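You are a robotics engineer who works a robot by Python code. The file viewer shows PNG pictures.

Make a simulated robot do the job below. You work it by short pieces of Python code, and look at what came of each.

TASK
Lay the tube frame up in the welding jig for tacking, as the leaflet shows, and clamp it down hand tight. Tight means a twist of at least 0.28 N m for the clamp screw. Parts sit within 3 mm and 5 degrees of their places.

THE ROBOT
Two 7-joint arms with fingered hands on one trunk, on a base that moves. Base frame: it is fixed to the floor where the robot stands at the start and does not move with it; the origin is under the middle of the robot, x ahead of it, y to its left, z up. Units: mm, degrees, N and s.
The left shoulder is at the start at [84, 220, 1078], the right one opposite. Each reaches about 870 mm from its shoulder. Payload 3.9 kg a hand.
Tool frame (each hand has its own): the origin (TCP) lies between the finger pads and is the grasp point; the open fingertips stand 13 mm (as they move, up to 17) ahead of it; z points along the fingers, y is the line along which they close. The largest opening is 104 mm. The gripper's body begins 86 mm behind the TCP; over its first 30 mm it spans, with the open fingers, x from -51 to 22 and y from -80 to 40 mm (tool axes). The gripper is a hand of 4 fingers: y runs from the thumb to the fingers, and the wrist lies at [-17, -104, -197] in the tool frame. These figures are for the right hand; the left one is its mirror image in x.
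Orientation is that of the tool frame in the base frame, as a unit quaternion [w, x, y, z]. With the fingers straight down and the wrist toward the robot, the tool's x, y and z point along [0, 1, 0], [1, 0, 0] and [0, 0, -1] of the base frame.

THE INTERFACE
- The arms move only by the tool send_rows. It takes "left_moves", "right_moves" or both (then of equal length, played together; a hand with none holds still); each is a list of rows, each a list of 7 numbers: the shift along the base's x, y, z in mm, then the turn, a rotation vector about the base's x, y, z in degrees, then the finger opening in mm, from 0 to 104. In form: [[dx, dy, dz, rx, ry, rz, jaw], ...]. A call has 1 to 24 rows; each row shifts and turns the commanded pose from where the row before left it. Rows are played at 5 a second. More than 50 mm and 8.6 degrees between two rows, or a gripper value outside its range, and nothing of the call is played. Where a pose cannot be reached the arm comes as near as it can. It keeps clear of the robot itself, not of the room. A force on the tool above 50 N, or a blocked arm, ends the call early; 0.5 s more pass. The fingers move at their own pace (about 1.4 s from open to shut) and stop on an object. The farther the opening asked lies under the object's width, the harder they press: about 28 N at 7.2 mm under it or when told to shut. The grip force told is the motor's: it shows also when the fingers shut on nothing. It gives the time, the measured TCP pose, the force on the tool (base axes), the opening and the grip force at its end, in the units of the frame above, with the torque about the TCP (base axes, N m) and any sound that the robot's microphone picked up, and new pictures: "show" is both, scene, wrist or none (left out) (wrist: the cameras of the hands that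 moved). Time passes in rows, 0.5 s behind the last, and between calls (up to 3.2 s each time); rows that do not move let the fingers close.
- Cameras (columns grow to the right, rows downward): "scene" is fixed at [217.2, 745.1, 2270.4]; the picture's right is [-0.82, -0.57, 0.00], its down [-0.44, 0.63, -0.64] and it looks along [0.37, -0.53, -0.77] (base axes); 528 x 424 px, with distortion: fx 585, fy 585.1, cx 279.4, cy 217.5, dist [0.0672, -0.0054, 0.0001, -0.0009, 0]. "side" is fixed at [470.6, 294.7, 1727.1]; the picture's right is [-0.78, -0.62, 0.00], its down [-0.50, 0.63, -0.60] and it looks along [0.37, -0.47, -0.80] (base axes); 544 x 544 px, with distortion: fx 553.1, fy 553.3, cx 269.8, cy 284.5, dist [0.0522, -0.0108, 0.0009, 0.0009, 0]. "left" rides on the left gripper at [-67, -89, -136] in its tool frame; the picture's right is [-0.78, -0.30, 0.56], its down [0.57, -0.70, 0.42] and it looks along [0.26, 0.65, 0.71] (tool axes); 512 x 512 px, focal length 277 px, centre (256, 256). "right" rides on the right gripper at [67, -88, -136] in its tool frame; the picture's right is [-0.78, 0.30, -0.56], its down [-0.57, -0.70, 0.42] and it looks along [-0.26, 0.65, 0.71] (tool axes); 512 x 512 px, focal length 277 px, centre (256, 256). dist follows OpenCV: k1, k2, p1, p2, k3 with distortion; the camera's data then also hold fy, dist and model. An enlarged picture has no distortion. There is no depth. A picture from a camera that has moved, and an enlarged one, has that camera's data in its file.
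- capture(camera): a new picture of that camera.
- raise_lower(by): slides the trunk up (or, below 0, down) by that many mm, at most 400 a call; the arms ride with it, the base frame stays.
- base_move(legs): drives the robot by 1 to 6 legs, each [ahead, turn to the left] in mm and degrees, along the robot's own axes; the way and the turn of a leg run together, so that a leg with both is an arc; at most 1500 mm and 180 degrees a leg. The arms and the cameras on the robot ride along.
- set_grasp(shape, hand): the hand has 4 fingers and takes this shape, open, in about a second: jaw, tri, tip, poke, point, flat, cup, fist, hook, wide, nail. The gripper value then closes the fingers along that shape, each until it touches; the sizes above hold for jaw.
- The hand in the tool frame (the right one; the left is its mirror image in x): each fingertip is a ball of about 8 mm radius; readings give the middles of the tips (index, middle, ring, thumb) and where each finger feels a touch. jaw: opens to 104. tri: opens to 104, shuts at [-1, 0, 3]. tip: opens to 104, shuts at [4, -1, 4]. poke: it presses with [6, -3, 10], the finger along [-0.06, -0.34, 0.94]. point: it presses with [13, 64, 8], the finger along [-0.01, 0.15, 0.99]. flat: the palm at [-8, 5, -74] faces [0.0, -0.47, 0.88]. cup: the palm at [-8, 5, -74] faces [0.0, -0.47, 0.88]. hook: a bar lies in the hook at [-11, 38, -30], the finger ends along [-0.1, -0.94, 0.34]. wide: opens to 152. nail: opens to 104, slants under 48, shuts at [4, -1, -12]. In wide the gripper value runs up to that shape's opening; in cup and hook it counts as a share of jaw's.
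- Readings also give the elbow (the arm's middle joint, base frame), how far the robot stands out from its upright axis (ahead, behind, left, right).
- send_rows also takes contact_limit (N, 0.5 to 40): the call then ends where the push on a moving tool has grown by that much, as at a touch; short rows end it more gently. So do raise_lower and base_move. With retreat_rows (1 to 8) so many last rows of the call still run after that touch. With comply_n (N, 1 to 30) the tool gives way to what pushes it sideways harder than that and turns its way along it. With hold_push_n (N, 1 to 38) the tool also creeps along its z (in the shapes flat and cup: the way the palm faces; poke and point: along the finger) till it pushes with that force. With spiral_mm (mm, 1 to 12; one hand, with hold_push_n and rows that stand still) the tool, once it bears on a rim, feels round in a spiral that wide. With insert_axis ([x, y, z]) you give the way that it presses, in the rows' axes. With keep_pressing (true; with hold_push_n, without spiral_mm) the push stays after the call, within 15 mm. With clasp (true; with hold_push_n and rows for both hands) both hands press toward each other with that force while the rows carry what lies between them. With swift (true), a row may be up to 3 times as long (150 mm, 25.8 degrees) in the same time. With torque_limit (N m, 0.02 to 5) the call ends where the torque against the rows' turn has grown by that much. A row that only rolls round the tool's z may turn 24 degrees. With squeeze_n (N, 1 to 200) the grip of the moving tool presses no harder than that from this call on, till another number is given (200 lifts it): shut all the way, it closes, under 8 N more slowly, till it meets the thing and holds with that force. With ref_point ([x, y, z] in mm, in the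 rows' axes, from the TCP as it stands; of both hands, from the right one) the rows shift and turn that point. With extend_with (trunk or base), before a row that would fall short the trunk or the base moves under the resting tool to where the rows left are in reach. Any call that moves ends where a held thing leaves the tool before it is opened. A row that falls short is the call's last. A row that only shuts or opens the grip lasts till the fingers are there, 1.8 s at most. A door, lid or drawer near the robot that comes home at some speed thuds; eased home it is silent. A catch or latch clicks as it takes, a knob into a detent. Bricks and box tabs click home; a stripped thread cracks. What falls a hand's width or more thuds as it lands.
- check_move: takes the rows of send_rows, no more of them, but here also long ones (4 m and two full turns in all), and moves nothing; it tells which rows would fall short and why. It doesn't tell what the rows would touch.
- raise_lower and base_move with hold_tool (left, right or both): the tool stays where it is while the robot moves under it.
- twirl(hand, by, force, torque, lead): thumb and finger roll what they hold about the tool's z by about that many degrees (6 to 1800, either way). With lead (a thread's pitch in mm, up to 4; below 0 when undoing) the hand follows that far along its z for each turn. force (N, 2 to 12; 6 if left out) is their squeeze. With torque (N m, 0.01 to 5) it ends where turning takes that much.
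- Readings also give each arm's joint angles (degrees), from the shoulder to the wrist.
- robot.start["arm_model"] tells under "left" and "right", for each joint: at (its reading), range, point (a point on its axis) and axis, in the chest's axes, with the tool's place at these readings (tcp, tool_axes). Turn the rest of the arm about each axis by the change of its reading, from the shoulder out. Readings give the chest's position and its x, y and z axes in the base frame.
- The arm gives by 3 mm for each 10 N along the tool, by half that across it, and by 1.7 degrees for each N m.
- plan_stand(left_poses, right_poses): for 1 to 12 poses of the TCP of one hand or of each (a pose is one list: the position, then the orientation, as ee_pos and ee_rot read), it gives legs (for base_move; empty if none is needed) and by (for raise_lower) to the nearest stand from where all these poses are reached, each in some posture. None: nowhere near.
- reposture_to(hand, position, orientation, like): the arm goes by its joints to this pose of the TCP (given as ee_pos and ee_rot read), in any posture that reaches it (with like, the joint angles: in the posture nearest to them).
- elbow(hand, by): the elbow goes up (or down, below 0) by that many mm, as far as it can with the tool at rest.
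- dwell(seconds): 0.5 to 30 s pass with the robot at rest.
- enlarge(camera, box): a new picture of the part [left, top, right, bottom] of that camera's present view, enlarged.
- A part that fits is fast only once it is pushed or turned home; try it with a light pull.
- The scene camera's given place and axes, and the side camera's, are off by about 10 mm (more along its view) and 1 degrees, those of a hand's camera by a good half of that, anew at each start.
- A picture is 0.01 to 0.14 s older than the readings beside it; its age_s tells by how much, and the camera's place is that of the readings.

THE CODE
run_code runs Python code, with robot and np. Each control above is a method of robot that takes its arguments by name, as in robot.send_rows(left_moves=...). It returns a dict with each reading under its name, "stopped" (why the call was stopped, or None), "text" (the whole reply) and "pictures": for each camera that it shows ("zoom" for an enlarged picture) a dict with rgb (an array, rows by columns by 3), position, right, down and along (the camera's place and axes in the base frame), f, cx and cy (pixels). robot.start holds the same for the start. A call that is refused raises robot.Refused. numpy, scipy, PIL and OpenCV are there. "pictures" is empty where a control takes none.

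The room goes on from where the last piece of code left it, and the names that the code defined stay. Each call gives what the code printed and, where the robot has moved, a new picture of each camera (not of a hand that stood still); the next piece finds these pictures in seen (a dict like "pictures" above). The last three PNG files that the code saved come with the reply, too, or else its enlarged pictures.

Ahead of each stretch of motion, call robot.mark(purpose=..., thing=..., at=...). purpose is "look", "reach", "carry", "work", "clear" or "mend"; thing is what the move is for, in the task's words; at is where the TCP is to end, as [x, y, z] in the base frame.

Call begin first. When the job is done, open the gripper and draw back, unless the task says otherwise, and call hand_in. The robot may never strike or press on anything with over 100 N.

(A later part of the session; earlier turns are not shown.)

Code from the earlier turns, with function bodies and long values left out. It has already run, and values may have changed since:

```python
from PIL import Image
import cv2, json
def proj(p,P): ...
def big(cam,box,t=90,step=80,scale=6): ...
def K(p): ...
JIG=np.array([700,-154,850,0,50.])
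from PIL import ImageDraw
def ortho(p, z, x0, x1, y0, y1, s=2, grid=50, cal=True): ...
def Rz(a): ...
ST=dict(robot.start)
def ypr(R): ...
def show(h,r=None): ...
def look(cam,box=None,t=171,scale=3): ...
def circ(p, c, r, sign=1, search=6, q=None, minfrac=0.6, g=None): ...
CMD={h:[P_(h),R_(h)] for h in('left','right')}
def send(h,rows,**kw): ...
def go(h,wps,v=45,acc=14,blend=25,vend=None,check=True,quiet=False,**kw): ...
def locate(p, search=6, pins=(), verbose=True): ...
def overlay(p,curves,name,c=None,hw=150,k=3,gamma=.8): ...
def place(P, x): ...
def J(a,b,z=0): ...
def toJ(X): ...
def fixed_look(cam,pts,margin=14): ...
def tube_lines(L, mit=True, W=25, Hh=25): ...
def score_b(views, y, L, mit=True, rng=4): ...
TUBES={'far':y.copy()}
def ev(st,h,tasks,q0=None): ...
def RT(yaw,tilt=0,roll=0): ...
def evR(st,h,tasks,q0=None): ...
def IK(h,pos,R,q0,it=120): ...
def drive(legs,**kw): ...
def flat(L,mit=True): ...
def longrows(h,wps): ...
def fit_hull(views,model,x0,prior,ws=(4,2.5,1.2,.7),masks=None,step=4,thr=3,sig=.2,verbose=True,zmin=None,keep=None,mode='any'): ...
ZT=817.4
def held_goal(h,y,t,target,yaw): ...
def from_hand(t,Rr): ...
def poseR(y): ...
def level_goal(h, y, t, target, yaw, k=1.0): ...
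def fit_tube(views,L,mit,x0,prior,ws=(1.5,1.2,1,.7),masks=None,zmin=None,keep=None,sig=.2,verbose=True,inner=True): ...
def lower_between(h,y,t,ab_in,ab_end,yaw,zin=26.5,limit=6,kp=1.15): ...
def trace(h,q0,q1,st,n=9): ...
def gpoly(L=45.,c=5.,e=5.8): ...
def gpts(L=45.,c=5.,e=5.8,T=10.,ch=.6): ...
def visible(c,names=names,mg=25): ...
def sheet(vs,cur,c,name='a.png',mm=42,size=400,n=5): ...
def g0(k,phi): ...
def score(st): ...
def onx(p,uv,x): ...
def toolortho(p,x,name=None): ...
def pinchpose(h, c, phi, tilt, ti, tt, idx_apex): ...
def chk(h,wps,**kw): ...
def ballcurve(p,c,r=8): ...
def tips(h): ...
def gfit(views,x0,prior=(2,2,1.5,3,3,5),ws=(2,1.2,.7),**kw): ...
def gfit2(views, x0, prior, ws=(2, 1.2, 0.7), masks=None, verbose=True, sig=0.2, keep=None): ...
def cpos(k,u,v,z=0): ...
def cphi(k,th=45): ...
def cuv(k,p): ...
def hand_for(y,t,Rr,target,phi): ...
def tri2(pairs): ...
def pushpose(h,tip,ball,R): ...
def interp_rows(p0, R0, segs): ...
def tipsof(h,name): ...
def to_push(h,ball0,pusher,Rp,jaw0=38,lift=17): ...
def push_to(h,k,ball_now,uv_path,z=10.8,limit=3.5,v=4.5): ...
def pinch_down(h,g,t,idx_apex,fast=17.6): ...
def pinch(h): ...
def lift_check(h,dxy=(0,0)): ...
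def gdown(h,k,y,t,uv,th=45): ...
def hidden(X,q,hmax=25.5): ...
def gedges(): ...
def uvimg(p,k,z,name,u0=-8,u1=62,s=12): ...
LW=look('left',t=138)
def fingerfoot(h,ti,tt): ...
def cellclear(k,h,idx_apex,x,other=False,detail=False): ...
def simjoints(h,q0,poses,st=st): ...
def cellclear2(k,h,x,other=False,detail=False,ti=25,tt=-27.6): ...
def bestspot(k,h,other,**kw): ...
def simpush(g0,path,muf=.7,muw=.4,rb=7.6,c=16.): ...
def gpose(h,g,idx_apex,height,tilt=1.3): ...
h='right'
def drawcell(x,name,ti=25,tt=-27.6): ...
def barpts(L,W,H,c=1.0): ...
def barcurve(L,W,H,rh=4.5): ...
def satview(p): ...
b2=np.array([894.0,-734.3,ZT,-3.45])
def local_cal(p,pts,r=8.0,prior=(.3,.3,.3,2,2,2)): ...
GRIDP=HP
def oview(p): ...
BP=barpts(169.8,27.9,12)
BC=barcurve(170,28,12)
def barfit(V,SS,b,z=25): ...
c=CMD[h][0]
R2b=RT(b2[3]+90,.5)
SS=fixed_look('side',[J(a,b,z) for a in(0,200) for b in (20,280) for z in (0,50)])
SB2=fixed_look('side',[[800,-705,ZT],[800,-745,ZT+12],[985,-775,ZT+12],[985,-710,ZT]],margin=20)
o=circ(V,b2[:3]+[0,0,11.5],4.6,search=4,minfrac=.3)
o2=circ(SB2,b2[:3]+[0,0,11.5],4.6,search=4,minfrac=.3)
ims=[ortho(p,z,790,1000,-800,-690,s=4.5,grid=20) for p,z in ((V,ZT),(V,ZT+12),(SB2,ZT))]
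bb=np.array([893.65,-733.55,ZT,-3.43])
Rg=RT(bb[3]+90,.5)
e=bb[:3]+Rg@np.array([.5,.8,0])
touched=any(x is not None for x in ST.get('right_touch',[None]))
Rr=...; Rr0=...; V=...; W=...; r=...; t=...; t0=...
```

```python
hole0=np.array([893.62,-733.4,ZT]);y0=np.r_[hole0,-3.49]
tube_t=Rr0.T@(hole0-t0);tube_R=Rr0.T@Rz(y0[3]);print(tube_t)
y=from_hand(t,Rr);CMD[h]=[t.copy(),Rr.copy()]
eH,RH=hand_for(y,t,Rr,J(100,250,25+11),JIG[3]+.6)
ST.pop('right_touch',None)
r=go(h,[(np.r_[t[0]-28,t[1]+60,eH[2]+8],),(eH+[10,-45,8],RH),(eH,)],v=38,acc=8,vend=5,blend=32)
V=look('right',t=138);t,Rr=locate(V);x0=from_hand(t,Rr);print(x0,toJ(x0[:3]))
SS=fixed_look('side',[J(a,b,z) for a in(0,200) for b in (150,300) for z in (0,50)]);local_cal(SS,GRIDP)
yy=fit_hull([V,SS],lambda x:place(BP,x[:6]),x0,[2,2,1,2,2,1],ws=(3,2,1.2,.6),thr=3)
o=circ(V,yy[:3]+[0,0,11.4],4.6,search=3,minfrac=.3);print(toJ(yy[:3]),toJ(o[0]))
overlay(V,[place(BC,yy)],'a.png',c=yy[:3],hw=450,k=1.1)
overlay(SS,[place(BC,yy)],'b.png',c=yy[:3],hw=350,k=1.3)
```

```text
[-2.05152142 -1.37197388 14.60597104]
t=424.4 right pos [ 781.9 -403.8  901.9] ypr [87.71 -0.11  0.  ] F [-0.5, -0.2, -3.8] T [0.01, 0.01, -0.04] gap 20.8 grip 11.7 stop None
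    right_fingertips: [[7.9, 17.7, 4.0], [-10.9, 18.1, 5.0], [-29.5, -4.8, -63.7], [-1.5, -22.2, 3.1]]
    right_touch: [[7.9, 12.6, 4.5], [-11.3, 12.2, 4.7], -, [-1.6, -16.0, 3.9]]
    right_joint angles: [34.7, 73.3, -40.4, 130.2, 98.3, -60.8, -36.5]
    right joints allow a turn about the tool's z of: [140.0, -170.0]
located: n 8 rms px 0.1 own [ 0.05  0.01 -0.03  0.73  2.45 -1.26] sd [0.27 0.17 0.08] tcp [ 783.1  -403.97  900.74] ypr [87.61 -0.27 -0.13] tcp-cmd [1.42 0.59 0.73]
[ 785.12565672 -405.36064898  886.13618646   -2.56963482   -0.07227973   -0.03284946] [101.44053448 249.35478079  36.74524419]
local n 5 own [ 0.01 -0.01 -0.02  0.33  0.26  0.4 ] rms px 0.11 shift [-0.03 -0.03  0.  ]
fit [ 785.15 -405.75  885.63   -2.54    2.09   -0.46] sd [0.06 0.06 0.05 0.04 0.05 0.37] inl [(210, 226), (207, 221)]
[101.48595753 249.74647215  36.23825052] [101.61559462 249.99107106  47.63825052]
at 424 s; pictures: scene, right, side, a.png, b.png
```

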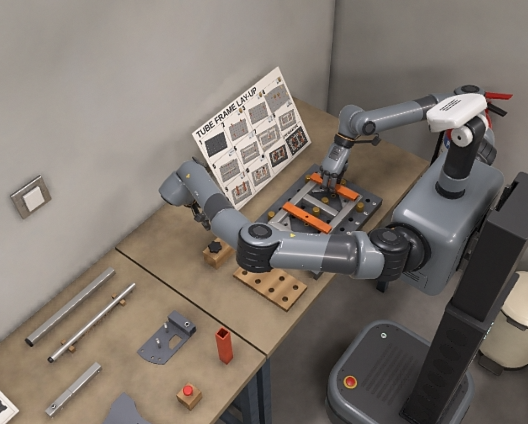

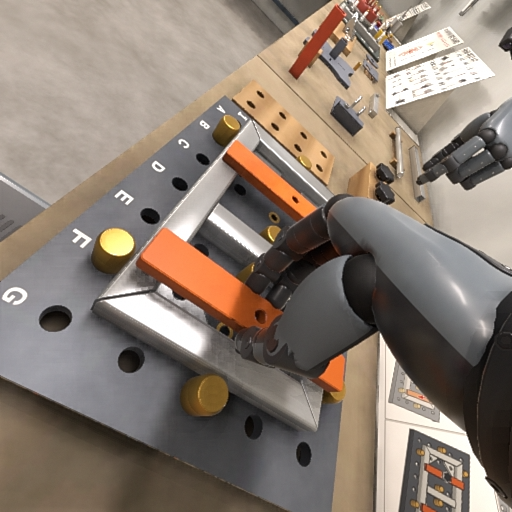

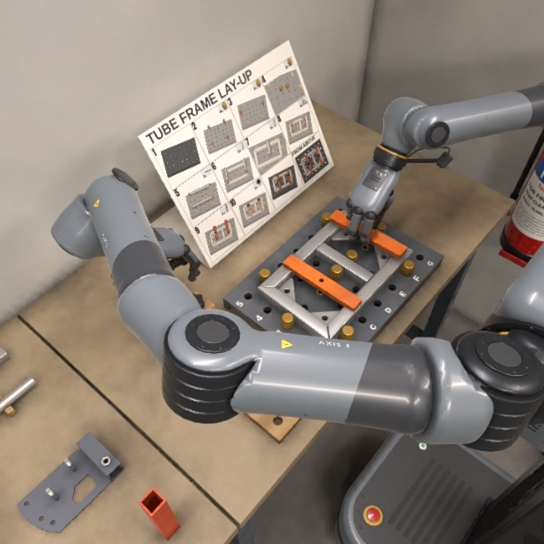

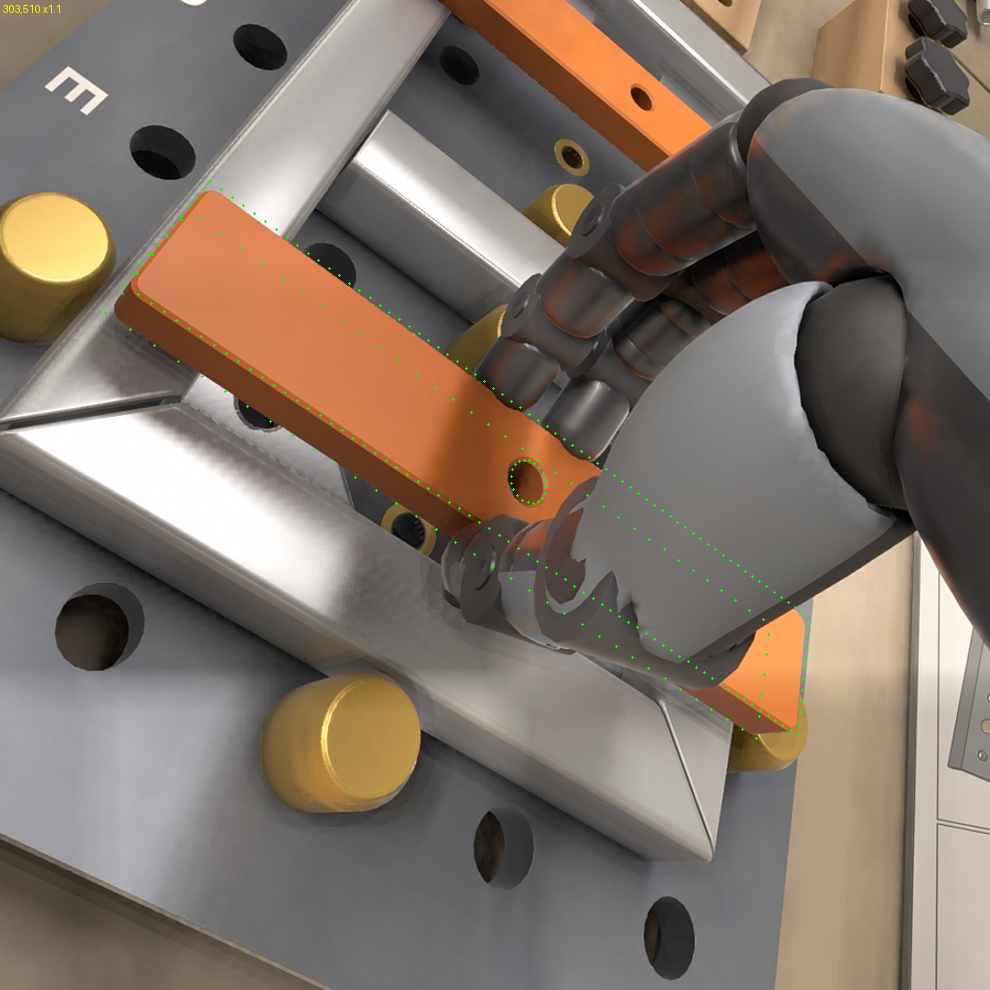

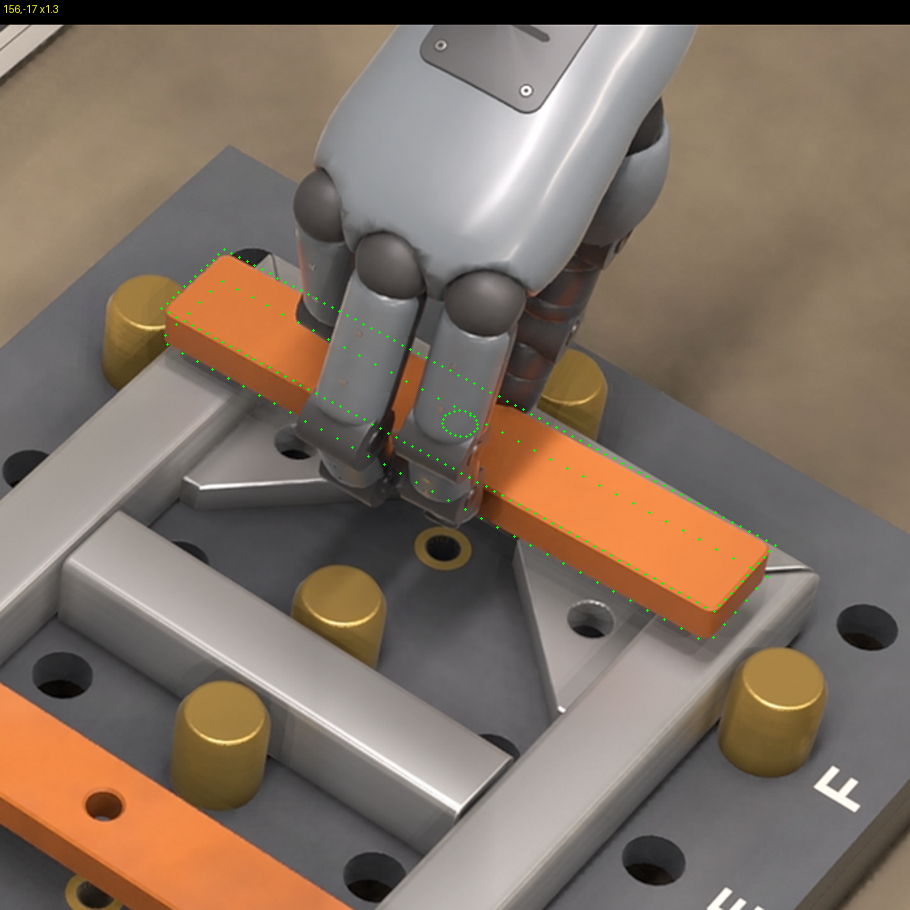

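```python
y=np.r_[yy[:3],yy[3],yy[4],0];y[1]-=.1
CMD[h]=[t.copy(),Rr.copy()]
e,Rg=level_goal(h,y,t,J(100,250,25),JIG[3],0);print(e-t,ypr(Rg))
ST.pop('right_touch',None)
go(h,[(e+[0,0,6],Rg),(e+[0,0,2.5],)],v=4,acc=2.5,vend=1.5,blend=2,quiet=True)
r=go(h,[(e-[0,0,2.2],Rg)],v=.9,acc=1,contact_limit=4)
V=look('right',t=138);t,Rr=locate(V)
SS=fixed_look('side',[J(a,b,z) for a in(0,200) for b in (150,300) for z in (0,50)]);local_cal(SS,GRIDP)
yy,o=barfit(V,SS,250)
overlay(V,[place(BC,yy)],'a.png',c=yy[:3],hw=450,k=1.1)
```

```text
[ -1.47291406  -0.04244156 -11.23825052] [86.86508608 -0.27019067 -0.12618016]
t=427.5 right pos [ 778.2 -403.   889.9] ypr [86.79 -0.34  0.01] F [-0.6, 1.1, -1.9] T [0.03, -0.06, -0.05] gap 22.3 grip 12.1 stop stopped in row 6 (right hand): the force on the tool changed by as much as was asked; the commanded pose now lies on the row's line, as far along as the tool got
    right_fingertips: [[7.9, 17.7, 4.0], [-11.4, 18.0, 4.9], [-29.5, -4.8, -63.7], [-0.2, -21.7, 1.4]]
    right_touch: [[8.2, 13.3, 3.8], [-10.4, 11.6, 3.8], -, [-1.2, -15.5, 3.0]]
    right_joint angles: [33.6, 73.0, -42.1, 130.0, 96.0, -59.0, -36.2]
    right joints allow a turn about the tool's z of: [120.0, -170.0]
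    stopped in row 6 (right hand): the force on the tool changed by as much as was asked; the commanded pose now lies on the row's line, as far along as the tool got
located: n 9 rms px 0.09 own [-0.04  0.   -0.08 -0.27  2.34 -2.2 ] sd [0.25 0.15 0.07] tcp [ 781.25 -403.34  889.39] ypr [86.8  -0.38 -0.06] tcp-cmd [ 3.05 -0.34 -0.51]
local n 5 own [ 0.01 -0.01 -0.02  0.35  0.27  0.39] rms px 0.11 shift [-0.03 -0.03  0.  ]
fit [ 783.31 -405.25  874.85   -4.17    0.01   -0.29] sd [0.06 0.06 0.05 0.04 0.05 0.38] inl [(209, 218), (196, 214)]
hull [ 99.62 249.35  25.46] yaw-jig -0.88 hole [ 99.28 249.74  37.06]
at 427 s; pictures: scene, right, side, a.png
```

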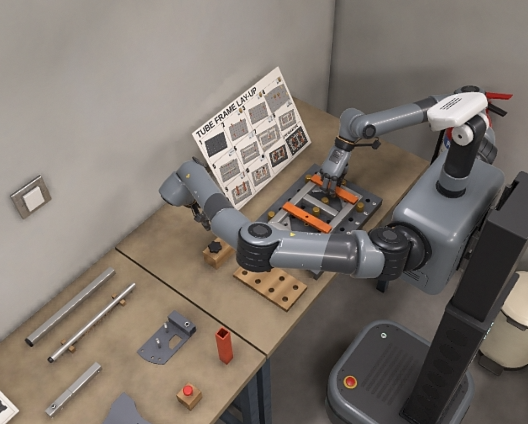

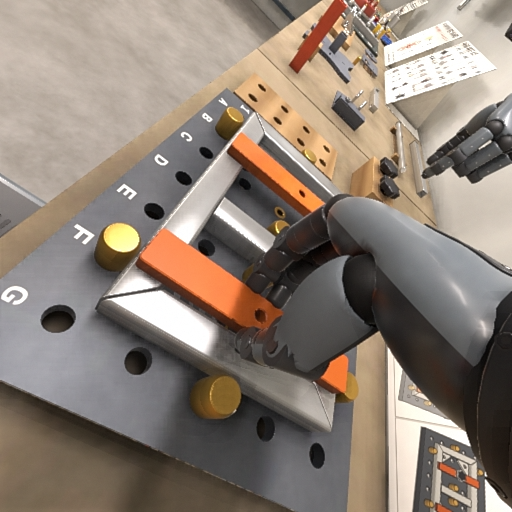

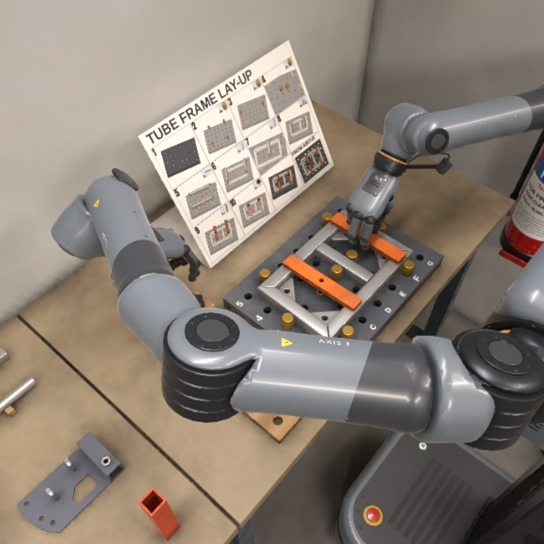

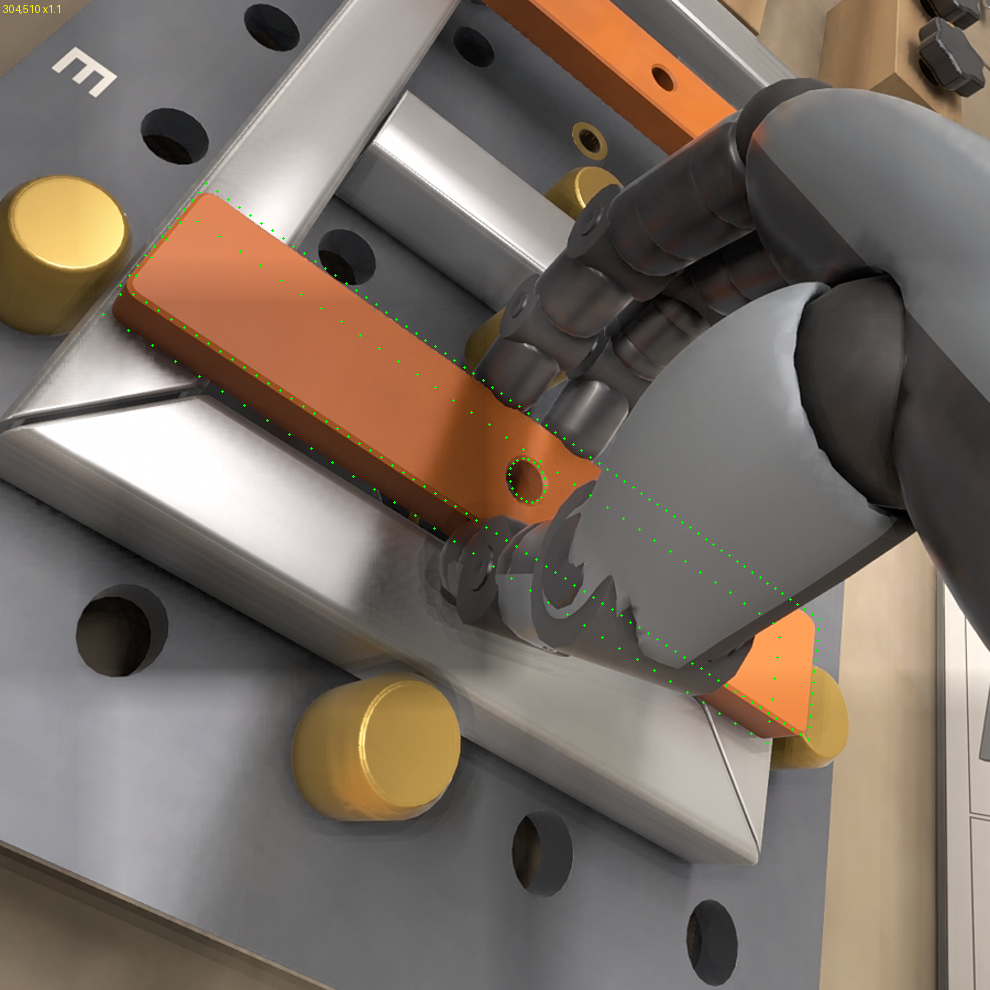

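```python
d=J(100,250,0)-J(99.35,249.15,0)
ST.pop('right_touch',None)
r=send(h,[[float(d[0]/2),float(d[1]/2),.1,0,0,.45,0]]*2);show(h,r)
V=look('right',t=138);t,Rr=locate(V)
SS=fixed_look('side',[J(a,b,z) for a in(0,200) for b in (150,300) for z in (0,50)]);local_cal(SS,GRIDP)
yy,o=barfit(V,SS,250)
LV=look('left',t=138);tl,Rl=locate(LV);Image.fromarray(LV['rgb']).save('a.png')
```

```text
t=428.1 right pos [ 779.8 -404.7  892.4] ypr [87.59 -0.34  0.01] F [-0.7, 0.5, -4.3] T [-0.02, -0.02, -0.01] gap 22.3 grip 12.0 stop None
    right_fingertips: [[7.9, 17.7, 4.0], [-11.4, 18.0, 4.9], [-29.5, -4.8, -63.7], [-0.2, -21.7, 1.4]]
    right_touch: [[7.6, 13.8, 4.1], [-11.7, 12.5, 4.0], -, [-1.7, -16.7, 2.7]]
    right_joint angles: [33.8, 72.8, -41.9, 129.5, 96.9, -59.6, -37.5]
    right joints allow a turn about the tool's z of: [120.0, -170.0]
located: n 9 rms px 0.09 own [ 0.02  0.02  0.08  0.48  1.92 -0.17] sd [0.25 0.15 0.07] tcp [ 782.11 -404.48  889.89] ypr [87.61 -0.43 -0.11] tcp-cmd [ 3.31 -0.59 -0.21]
local n 6 own [ 0.02 -0.01 -0.03  0.27  0.4   0.32] rms px 0.11 shift [-0.01 -0.02  0.  ]
fit [ 784.24 -406.45  875.04   -3.41    0.03   -0.28] sd [0.07 0.06 0.06 0.04 0.05 0.4 ] inl [(193, 228), (195, 214)]
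hull [100.62 250.5   25.65] yaw-jig -0.12 hole [100.31 250.71  37.25]
located: n 11 rms px 0.1 own [-0.03 -0.05 -0.04 -0.38  1.35 -1.9 ] sd [0.29 0.28 0.19] tcp [977.94 -56.63 943.2 ] ypr [-103.4     0.11   -0.19] tcp-cmd [-0.34  0.51 -0.13]
at 428 s; pictures: scene, side, a.png
```

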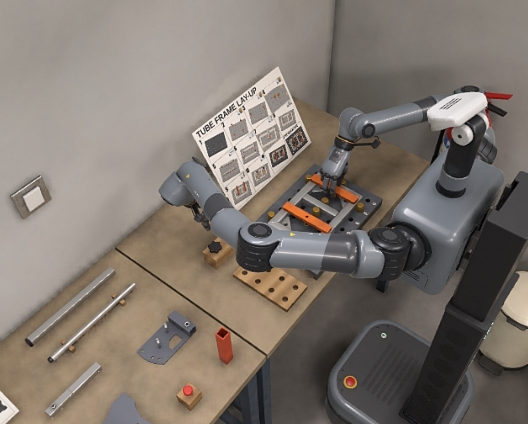

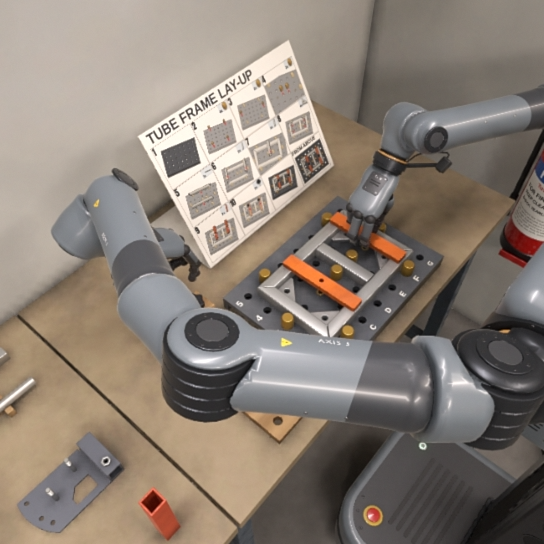

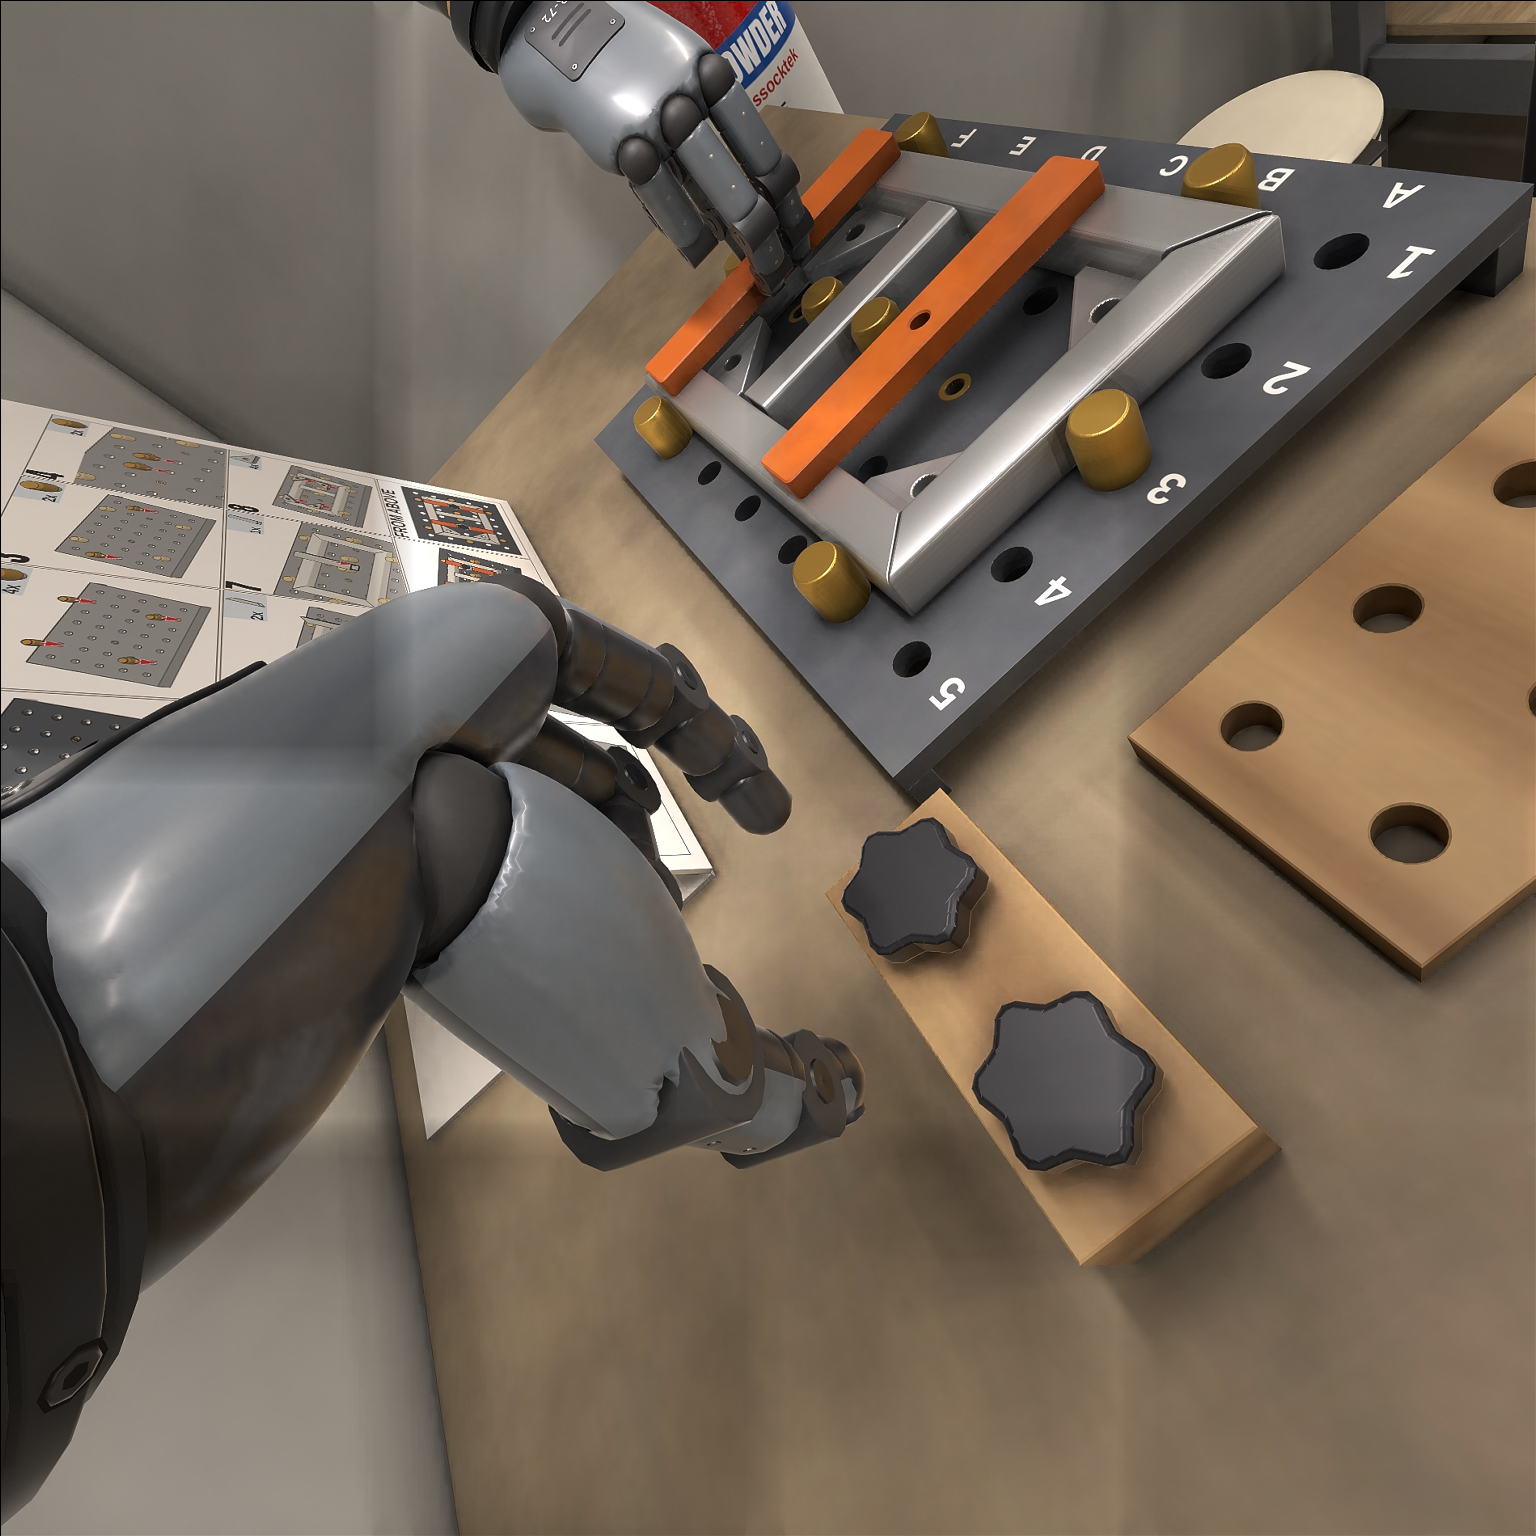

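```python
robot.mark(purpose='clear',thing='second clamp bar',at=[770.,-640.,915.])
ST.pop('right_touch',None)
r=send(h,[[0,0,-.7,0,0,0,0],[0,0,-.3,0,0,0,0],[0,0,0,0,0,0,36],[0,0,.3,0,0,0,36]]);show(h,r)
CMD[h]=[t+[0,0,-.7],Rr.copy()];c=CMD[h][0]
Rpk=RT(72,0)
r=go(h,[(c+[0,0,4],Rr,37),(c+[0,-3,30],Rr,38),(np.array([780,-640,915.]),Rpk,50)],v=38,acc=8,vend=8,blend=20)
RV=look('right',t=138);t,Rr=locate(RV);CMD[h]=[t.copy(),Rr.copy()]
SS=fixed_look('side',[J(a,b,z) for a in(-10,210) for b in (-10,310) for z in (0,50)]);local_cal(SS,GRIDP)
for b in (100,250):
    o=circ(SS,J(100,b,36.6),4.6,search=3,minfrac=.3);print(toJ(o[0]),o[1:])
LV=look('left',t=138);tl,Rl=locate(LV)
Image.fromarray(SS['rgb']).save('a.png');Image.fromarray(RV['rgb']).resize((1024,1024)).save('b.png')
```

```text
t=430.1 right pos [ 780.  -404.3  890.6] ypr [87.59 -0.35 -0.11] F [0.0, -0.4, 0.1] T [-0.04, -0.03, -0.02] gap 38.8 grip 0.1 stop None
    right_fingertips: [[8.3, 26.4, 4.0], [-11.2, 26.5, 4.3], [-29.8, -7.4, -54.0], [0.8, -29.3, 3.0]]
    right_touch: [-, -, -, [3.5, -32.9, 13.0]]
    right_joint angles: [33.7, 72.7, -42.0, 129.5, 96.7, -59.5, -37.5]
    right joints allow a turn about the tool's z of: [120.0, -170.0]
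t=432.9 right pos [ 776.4 -639.8  916.5] ypr [72.28  0.02  0.11] F [-0.4, -0.8, 0.2] T [-0.04, 0.02, 0.01] gap 48.7 grip 0.1 stop None
    right_fingertips: [[10.0, 32.3, 3.1], [-9.9, 32.0, 4.1], [-29.8, -7.4, -54.0], [-0.6, -33.4, 3.1]]
    right_joint angles: [11.0, 104.6, -22.9, 112.9, 135.7, -56.1, -71.0]
    right joints allow a turn about the tool's z of: [50.0, -140.0]
located: n 7 rms px 0.13 own [ 0.02  0.06  0.02  0.31  2.35 -0.87] sd [0.36 0.26 0.4 ] tcp [ 779.08 -640.15  915.15] ypr [72.31 -0.09 -0.  ] tcp-cmd [-0.92 -0.15  0.15]
local n 8 own [ 0.01  0.    0.01 -0.04  0.14  0.11] rms px 0.07 shift [0.03 0.03 0.  ]
[100.22890921  99.84350859  36.6       ] (np.float64(4.531520263827386), np.float64(1.0))
[ 99.85038157 250.1047654   36.6       ] (np.float64(4.51465813372471), np.float64(1.0))
located: n 11 rms px 0.1 own [-0.03 -0.05 -0.04 -0.55  1.34 -1.79] sd [0.29 0.28 0.19] tcp [977.7  -56.68 943.44] ypr [-103.4     0.12   -0.17] tcp-cmd [-0.58  0.47  0.1 ]
at 433 s; pictures: scene, right, side, a.png, b.png
```

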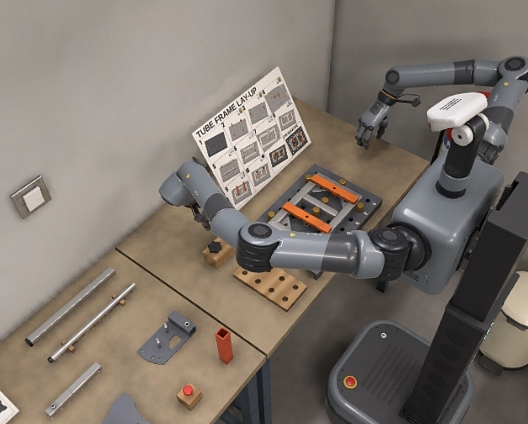

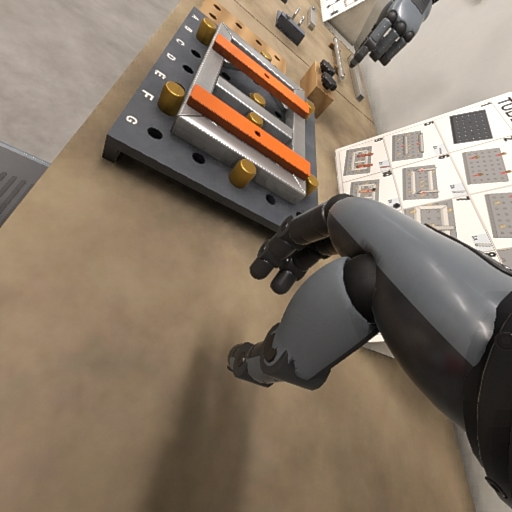

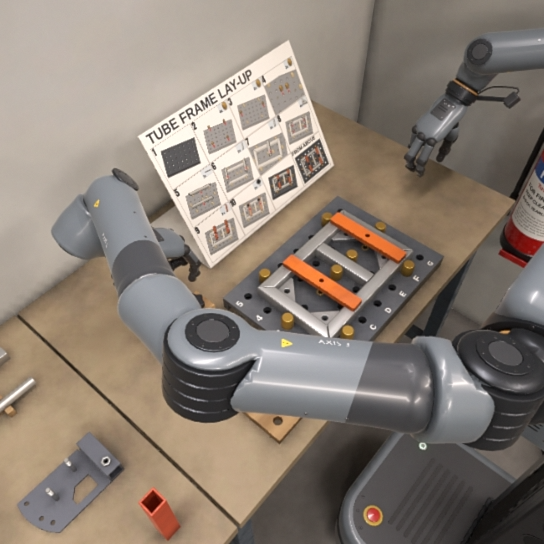

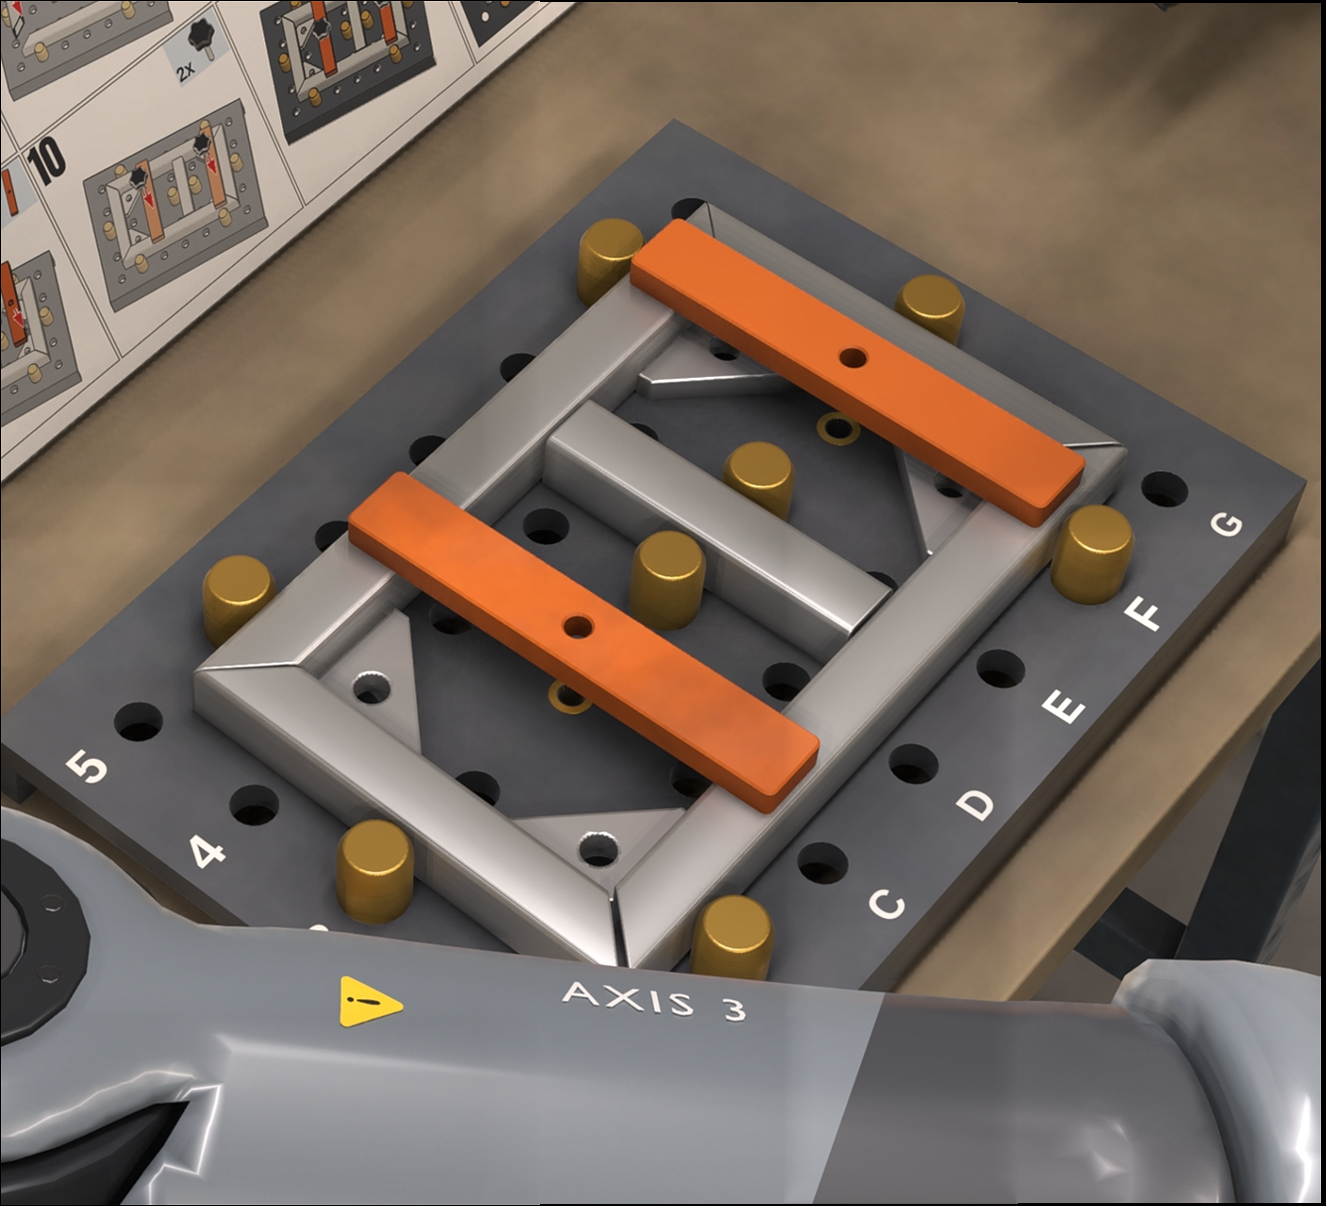

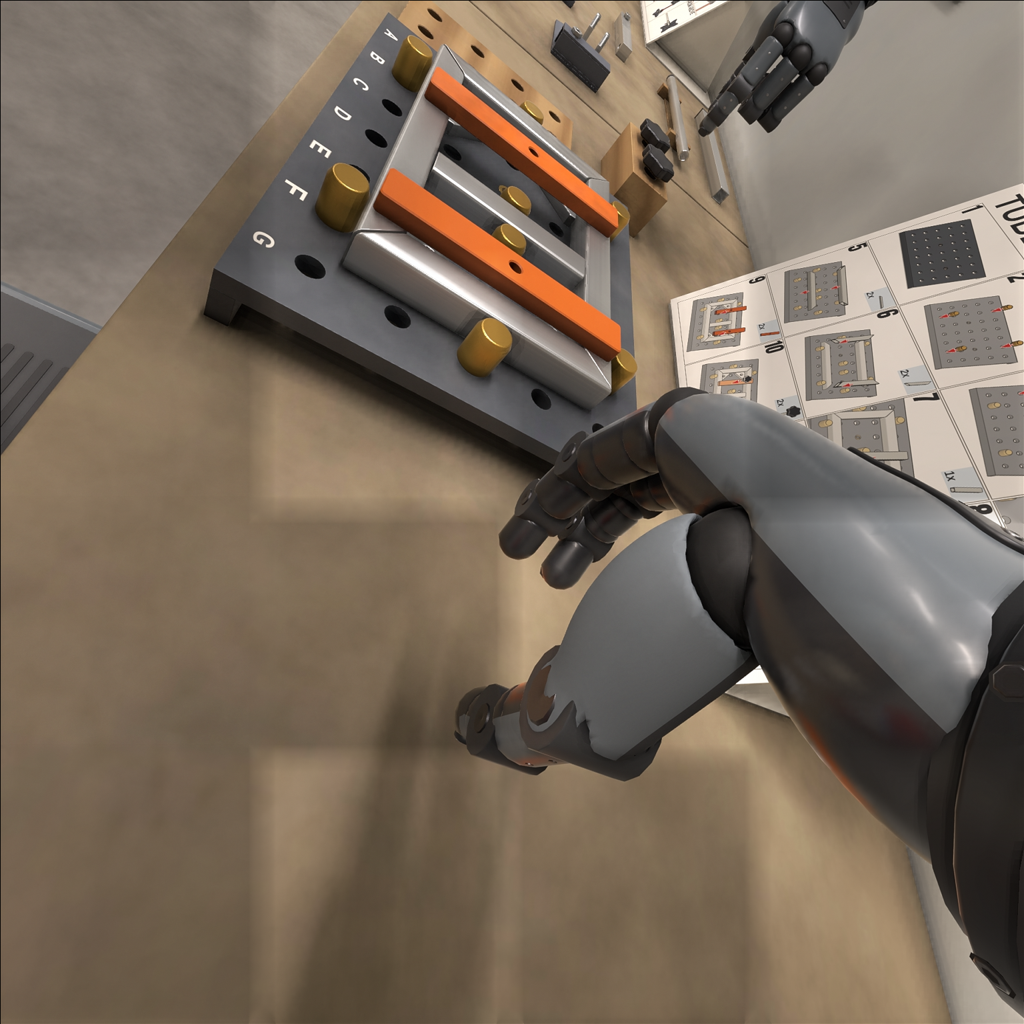

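```python
def jimg(p,z,a0,a1,b0,b1,s=5,lines=()):
    q=K(p);A,B=np.meshgrid(np.arange(a1,a0,-1/s),np.arange(b0,b1,1/s),indexing='ij')
    X=np.array(JIG[:3])+np.stack([A,-B,np.full_like(A,z)],-1)@Rz(JIG[3]).T
    uv=proj(q,X).astype(np.float32);im=Image.fromarray((255*(cv2.remap(p['rgb'],uv[...,0],uv[...,1],cv2.INTER_CUBIC)/255.)**.8).astype(np.uint8));d=ImageDraw.Draw(im)
    for L in lines: d.line([((b-b0)*s,(a1-a)*s) for a,b in L],fill=(255,0,0))
    return im
FRM=[[(12.5,12.5),(187.5,12.5),(187.5,287.5),(12.5,287.5),(12.5,12.5)],[(37.5,37.5),(162.5,37.5),(162.5,262.5),(37.5,262.5),(37.5,37.5)],[(12.5,12.5),(37.5,37.5)],[(187.5,12.5),(162.5,37.5)],[(187.5,287.5),(162.5,262.5)],[(12.5,287.5),(37.5,262.5)],[(37.5,162.5),(162.5,162.5)],[(37.5,187.5),(162.5,187.5)]]
jimg(SS,24.5,-15,215,-15,315,s=4.6,lines=FRM).save('a.png')
jimg(LV,24.5,-15,215,-15,130,s=6,lines=FRM).save('b.png')
print(TUBES)
```

```text
{'far': array([ 864.56440481, -310.77505505,  849.18578366,   -3.34977301,    0.21527311,   -0.05437604]), 'near': array([ 713.73110592, -302.43866316,  849.58612104,  176.69756896,    0.05508951,    0.25475719]), 'G': array([ 783.07318495, -431.47736132,  849.35964534,  -93.06731828,   -0.31101757,    0.09833921]), 'A': array([ 796.49068952, -179.88965296,  849.86146764,   85.43741563,   -1.12417889,   -0.29123682]), 'X': array([ 787.68341137, -331.1359934 ,  849.38523622,   86.10792997,   -0.02384915,   -0.20043804])}
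at 433 s; pictures: a.png, b.png
```

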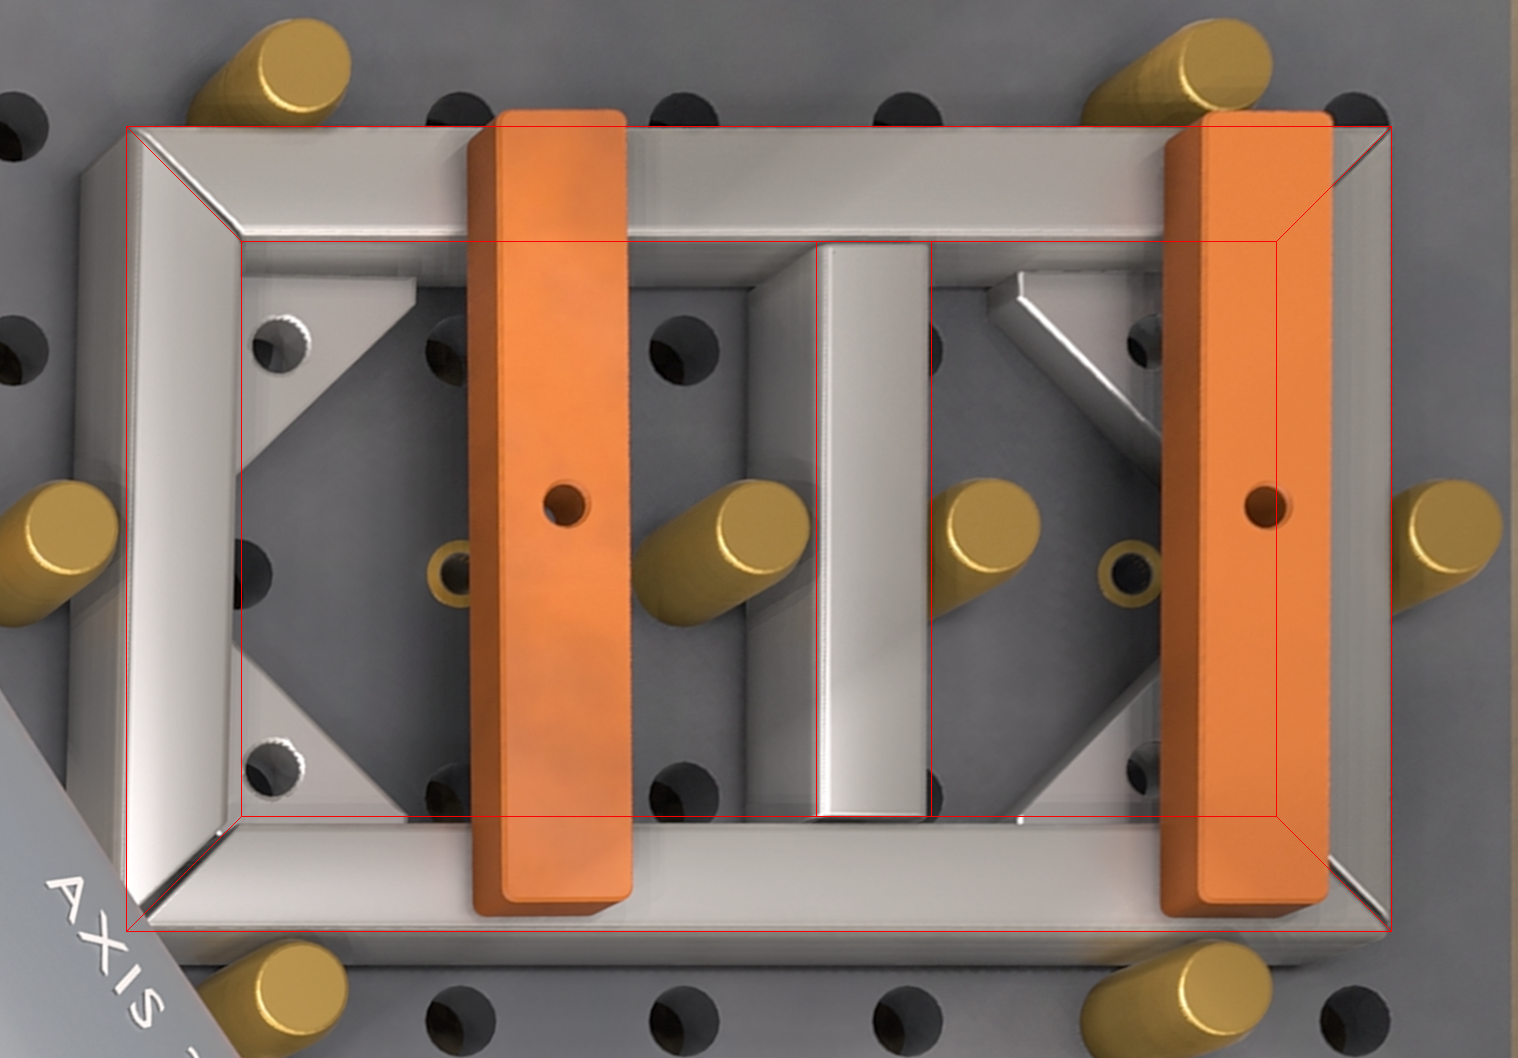

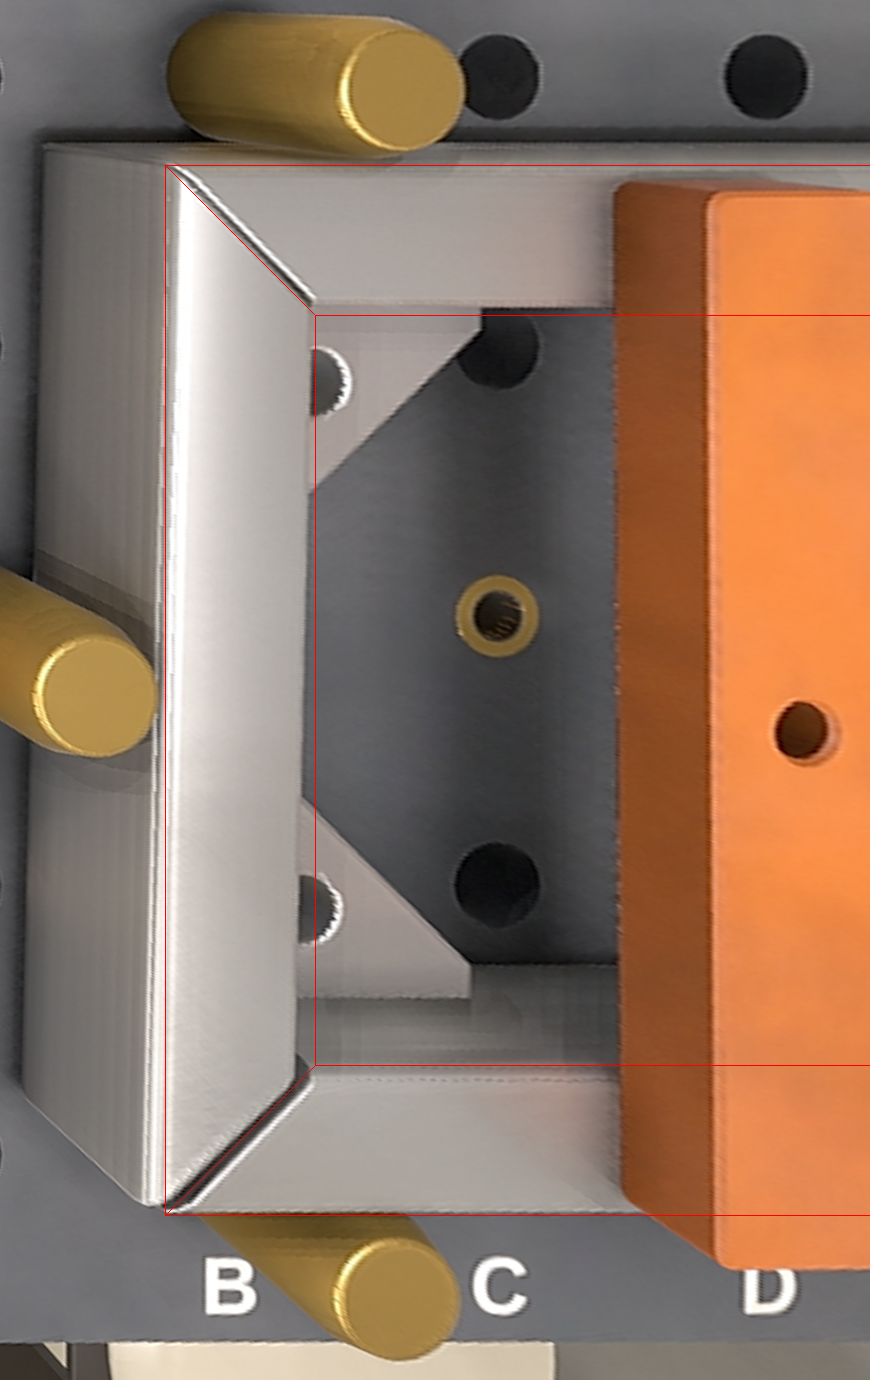

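```python
for k,(a,b) in dict(FL=(147.1,52.9),NL=(52.9,52.9),NR=(52.9,247.1),FR=(147.1,247.1)).items():
    for nm,p in (('side',SS),('left',LV)):
        o=circ(p,J(a,b,9.6),6.1,search=3.5,minfrac=.3)
        if o is not None: print(k,nm,(toJ(o[0])-[a,b,0]).round(2)[:2],round(o[1],2),round(o[2],2))
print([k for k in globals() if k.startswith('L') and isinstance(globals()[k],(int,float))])
x=TUBES['A'].copy();x[4:]=0;x[2]=JIG[2]
xa=fit_tube([LV,SS],175,True,x,[1.5,1.5,.2,1,.2,.1],keep=lambda X:np.array([toJ(p)[0]>22 for p in X]))
print(toJ(place(np.array([[0,0,0.]]),xa)[0]),[toJ(p).round(1) for p in place(np.array([[-75,0,0],[75,0,0.]]),xa)])
```

```text
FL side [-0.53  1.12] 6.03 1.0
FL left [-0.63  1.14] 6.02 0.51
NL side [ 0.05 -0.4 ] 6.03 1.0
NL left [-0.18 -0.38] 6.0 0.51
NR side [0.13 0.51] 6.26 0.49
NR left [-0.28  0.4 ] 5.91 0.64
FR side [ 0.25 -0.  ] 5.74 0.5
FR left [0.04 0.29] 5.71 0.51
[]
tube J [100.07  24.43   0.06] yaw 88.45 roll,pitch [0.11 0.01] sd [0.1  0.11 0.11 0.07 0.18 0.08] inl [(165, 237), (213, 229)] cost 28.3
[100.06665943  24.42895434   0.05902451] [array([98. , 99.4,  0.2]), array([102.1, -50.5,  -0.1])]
at 433 s; pictures: none, as the robot has not moved
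```

```python
ZR=big('right',[285,35,375,125],t=45,step=45,scale=9);ZR['cam']='right';ZR['own']=RV['own']
ZL=big('left',[265,255,435,425],t=90,step=80,scale=6);ZL['cam']='left';ZL['own']=LV['own']
Image.fromarray((255*(ZR['rgb']/255.)**.6).astype(np.uint8)).save('a.png')
Image.fromarray((255*(ZL['rgb']/255.)**.6).astype(np.uint8)).save('b.png')
print(visible([955,-40,887],names=['LW','XK1','LX1','VL','LV','RV','S0','C0','SX','SX2','VFL','GA','GB','LG3','LF1','V1','V2','V3'],mg=40))
def g06(p): q=dict(p);q['rgb']=(255*(p['rgb']/255.)**.55).astype(np.uint8);return q
ims=[ortho(g06(p),887,925,990,-100,20,s=8,grid=10) for p in (ZL,LW)]
W=Image.new('RGB',(ims[0].width,2*ims[0].height));[W.paste(im,(0,i*ims[0].height)) for i,im in enumerate(ims)];W.save('c.png')
```

```text
[('LW', np.float64(3.8)), ('XK1', np.float64(4.5)), ('LX1', np.float64(2.8)), ('VL', np.float64(2.8)), ('LV', np.float64(3.9)), ('RV', np.float64(1.4)), ('S0', np.float64(3.3)), ('C0', np.float64(2.0)), ('SX', np.float64(3.3)), ('SX2', np.float64(3.3)), ('VFL', np.float64(2.6)), ('GA', np.float64(2.8)), ('GB', np.float64(2.9)), ('V2', np.float64(3.8))]
at 433 s; pictures: a.png, b.png, c.png
```

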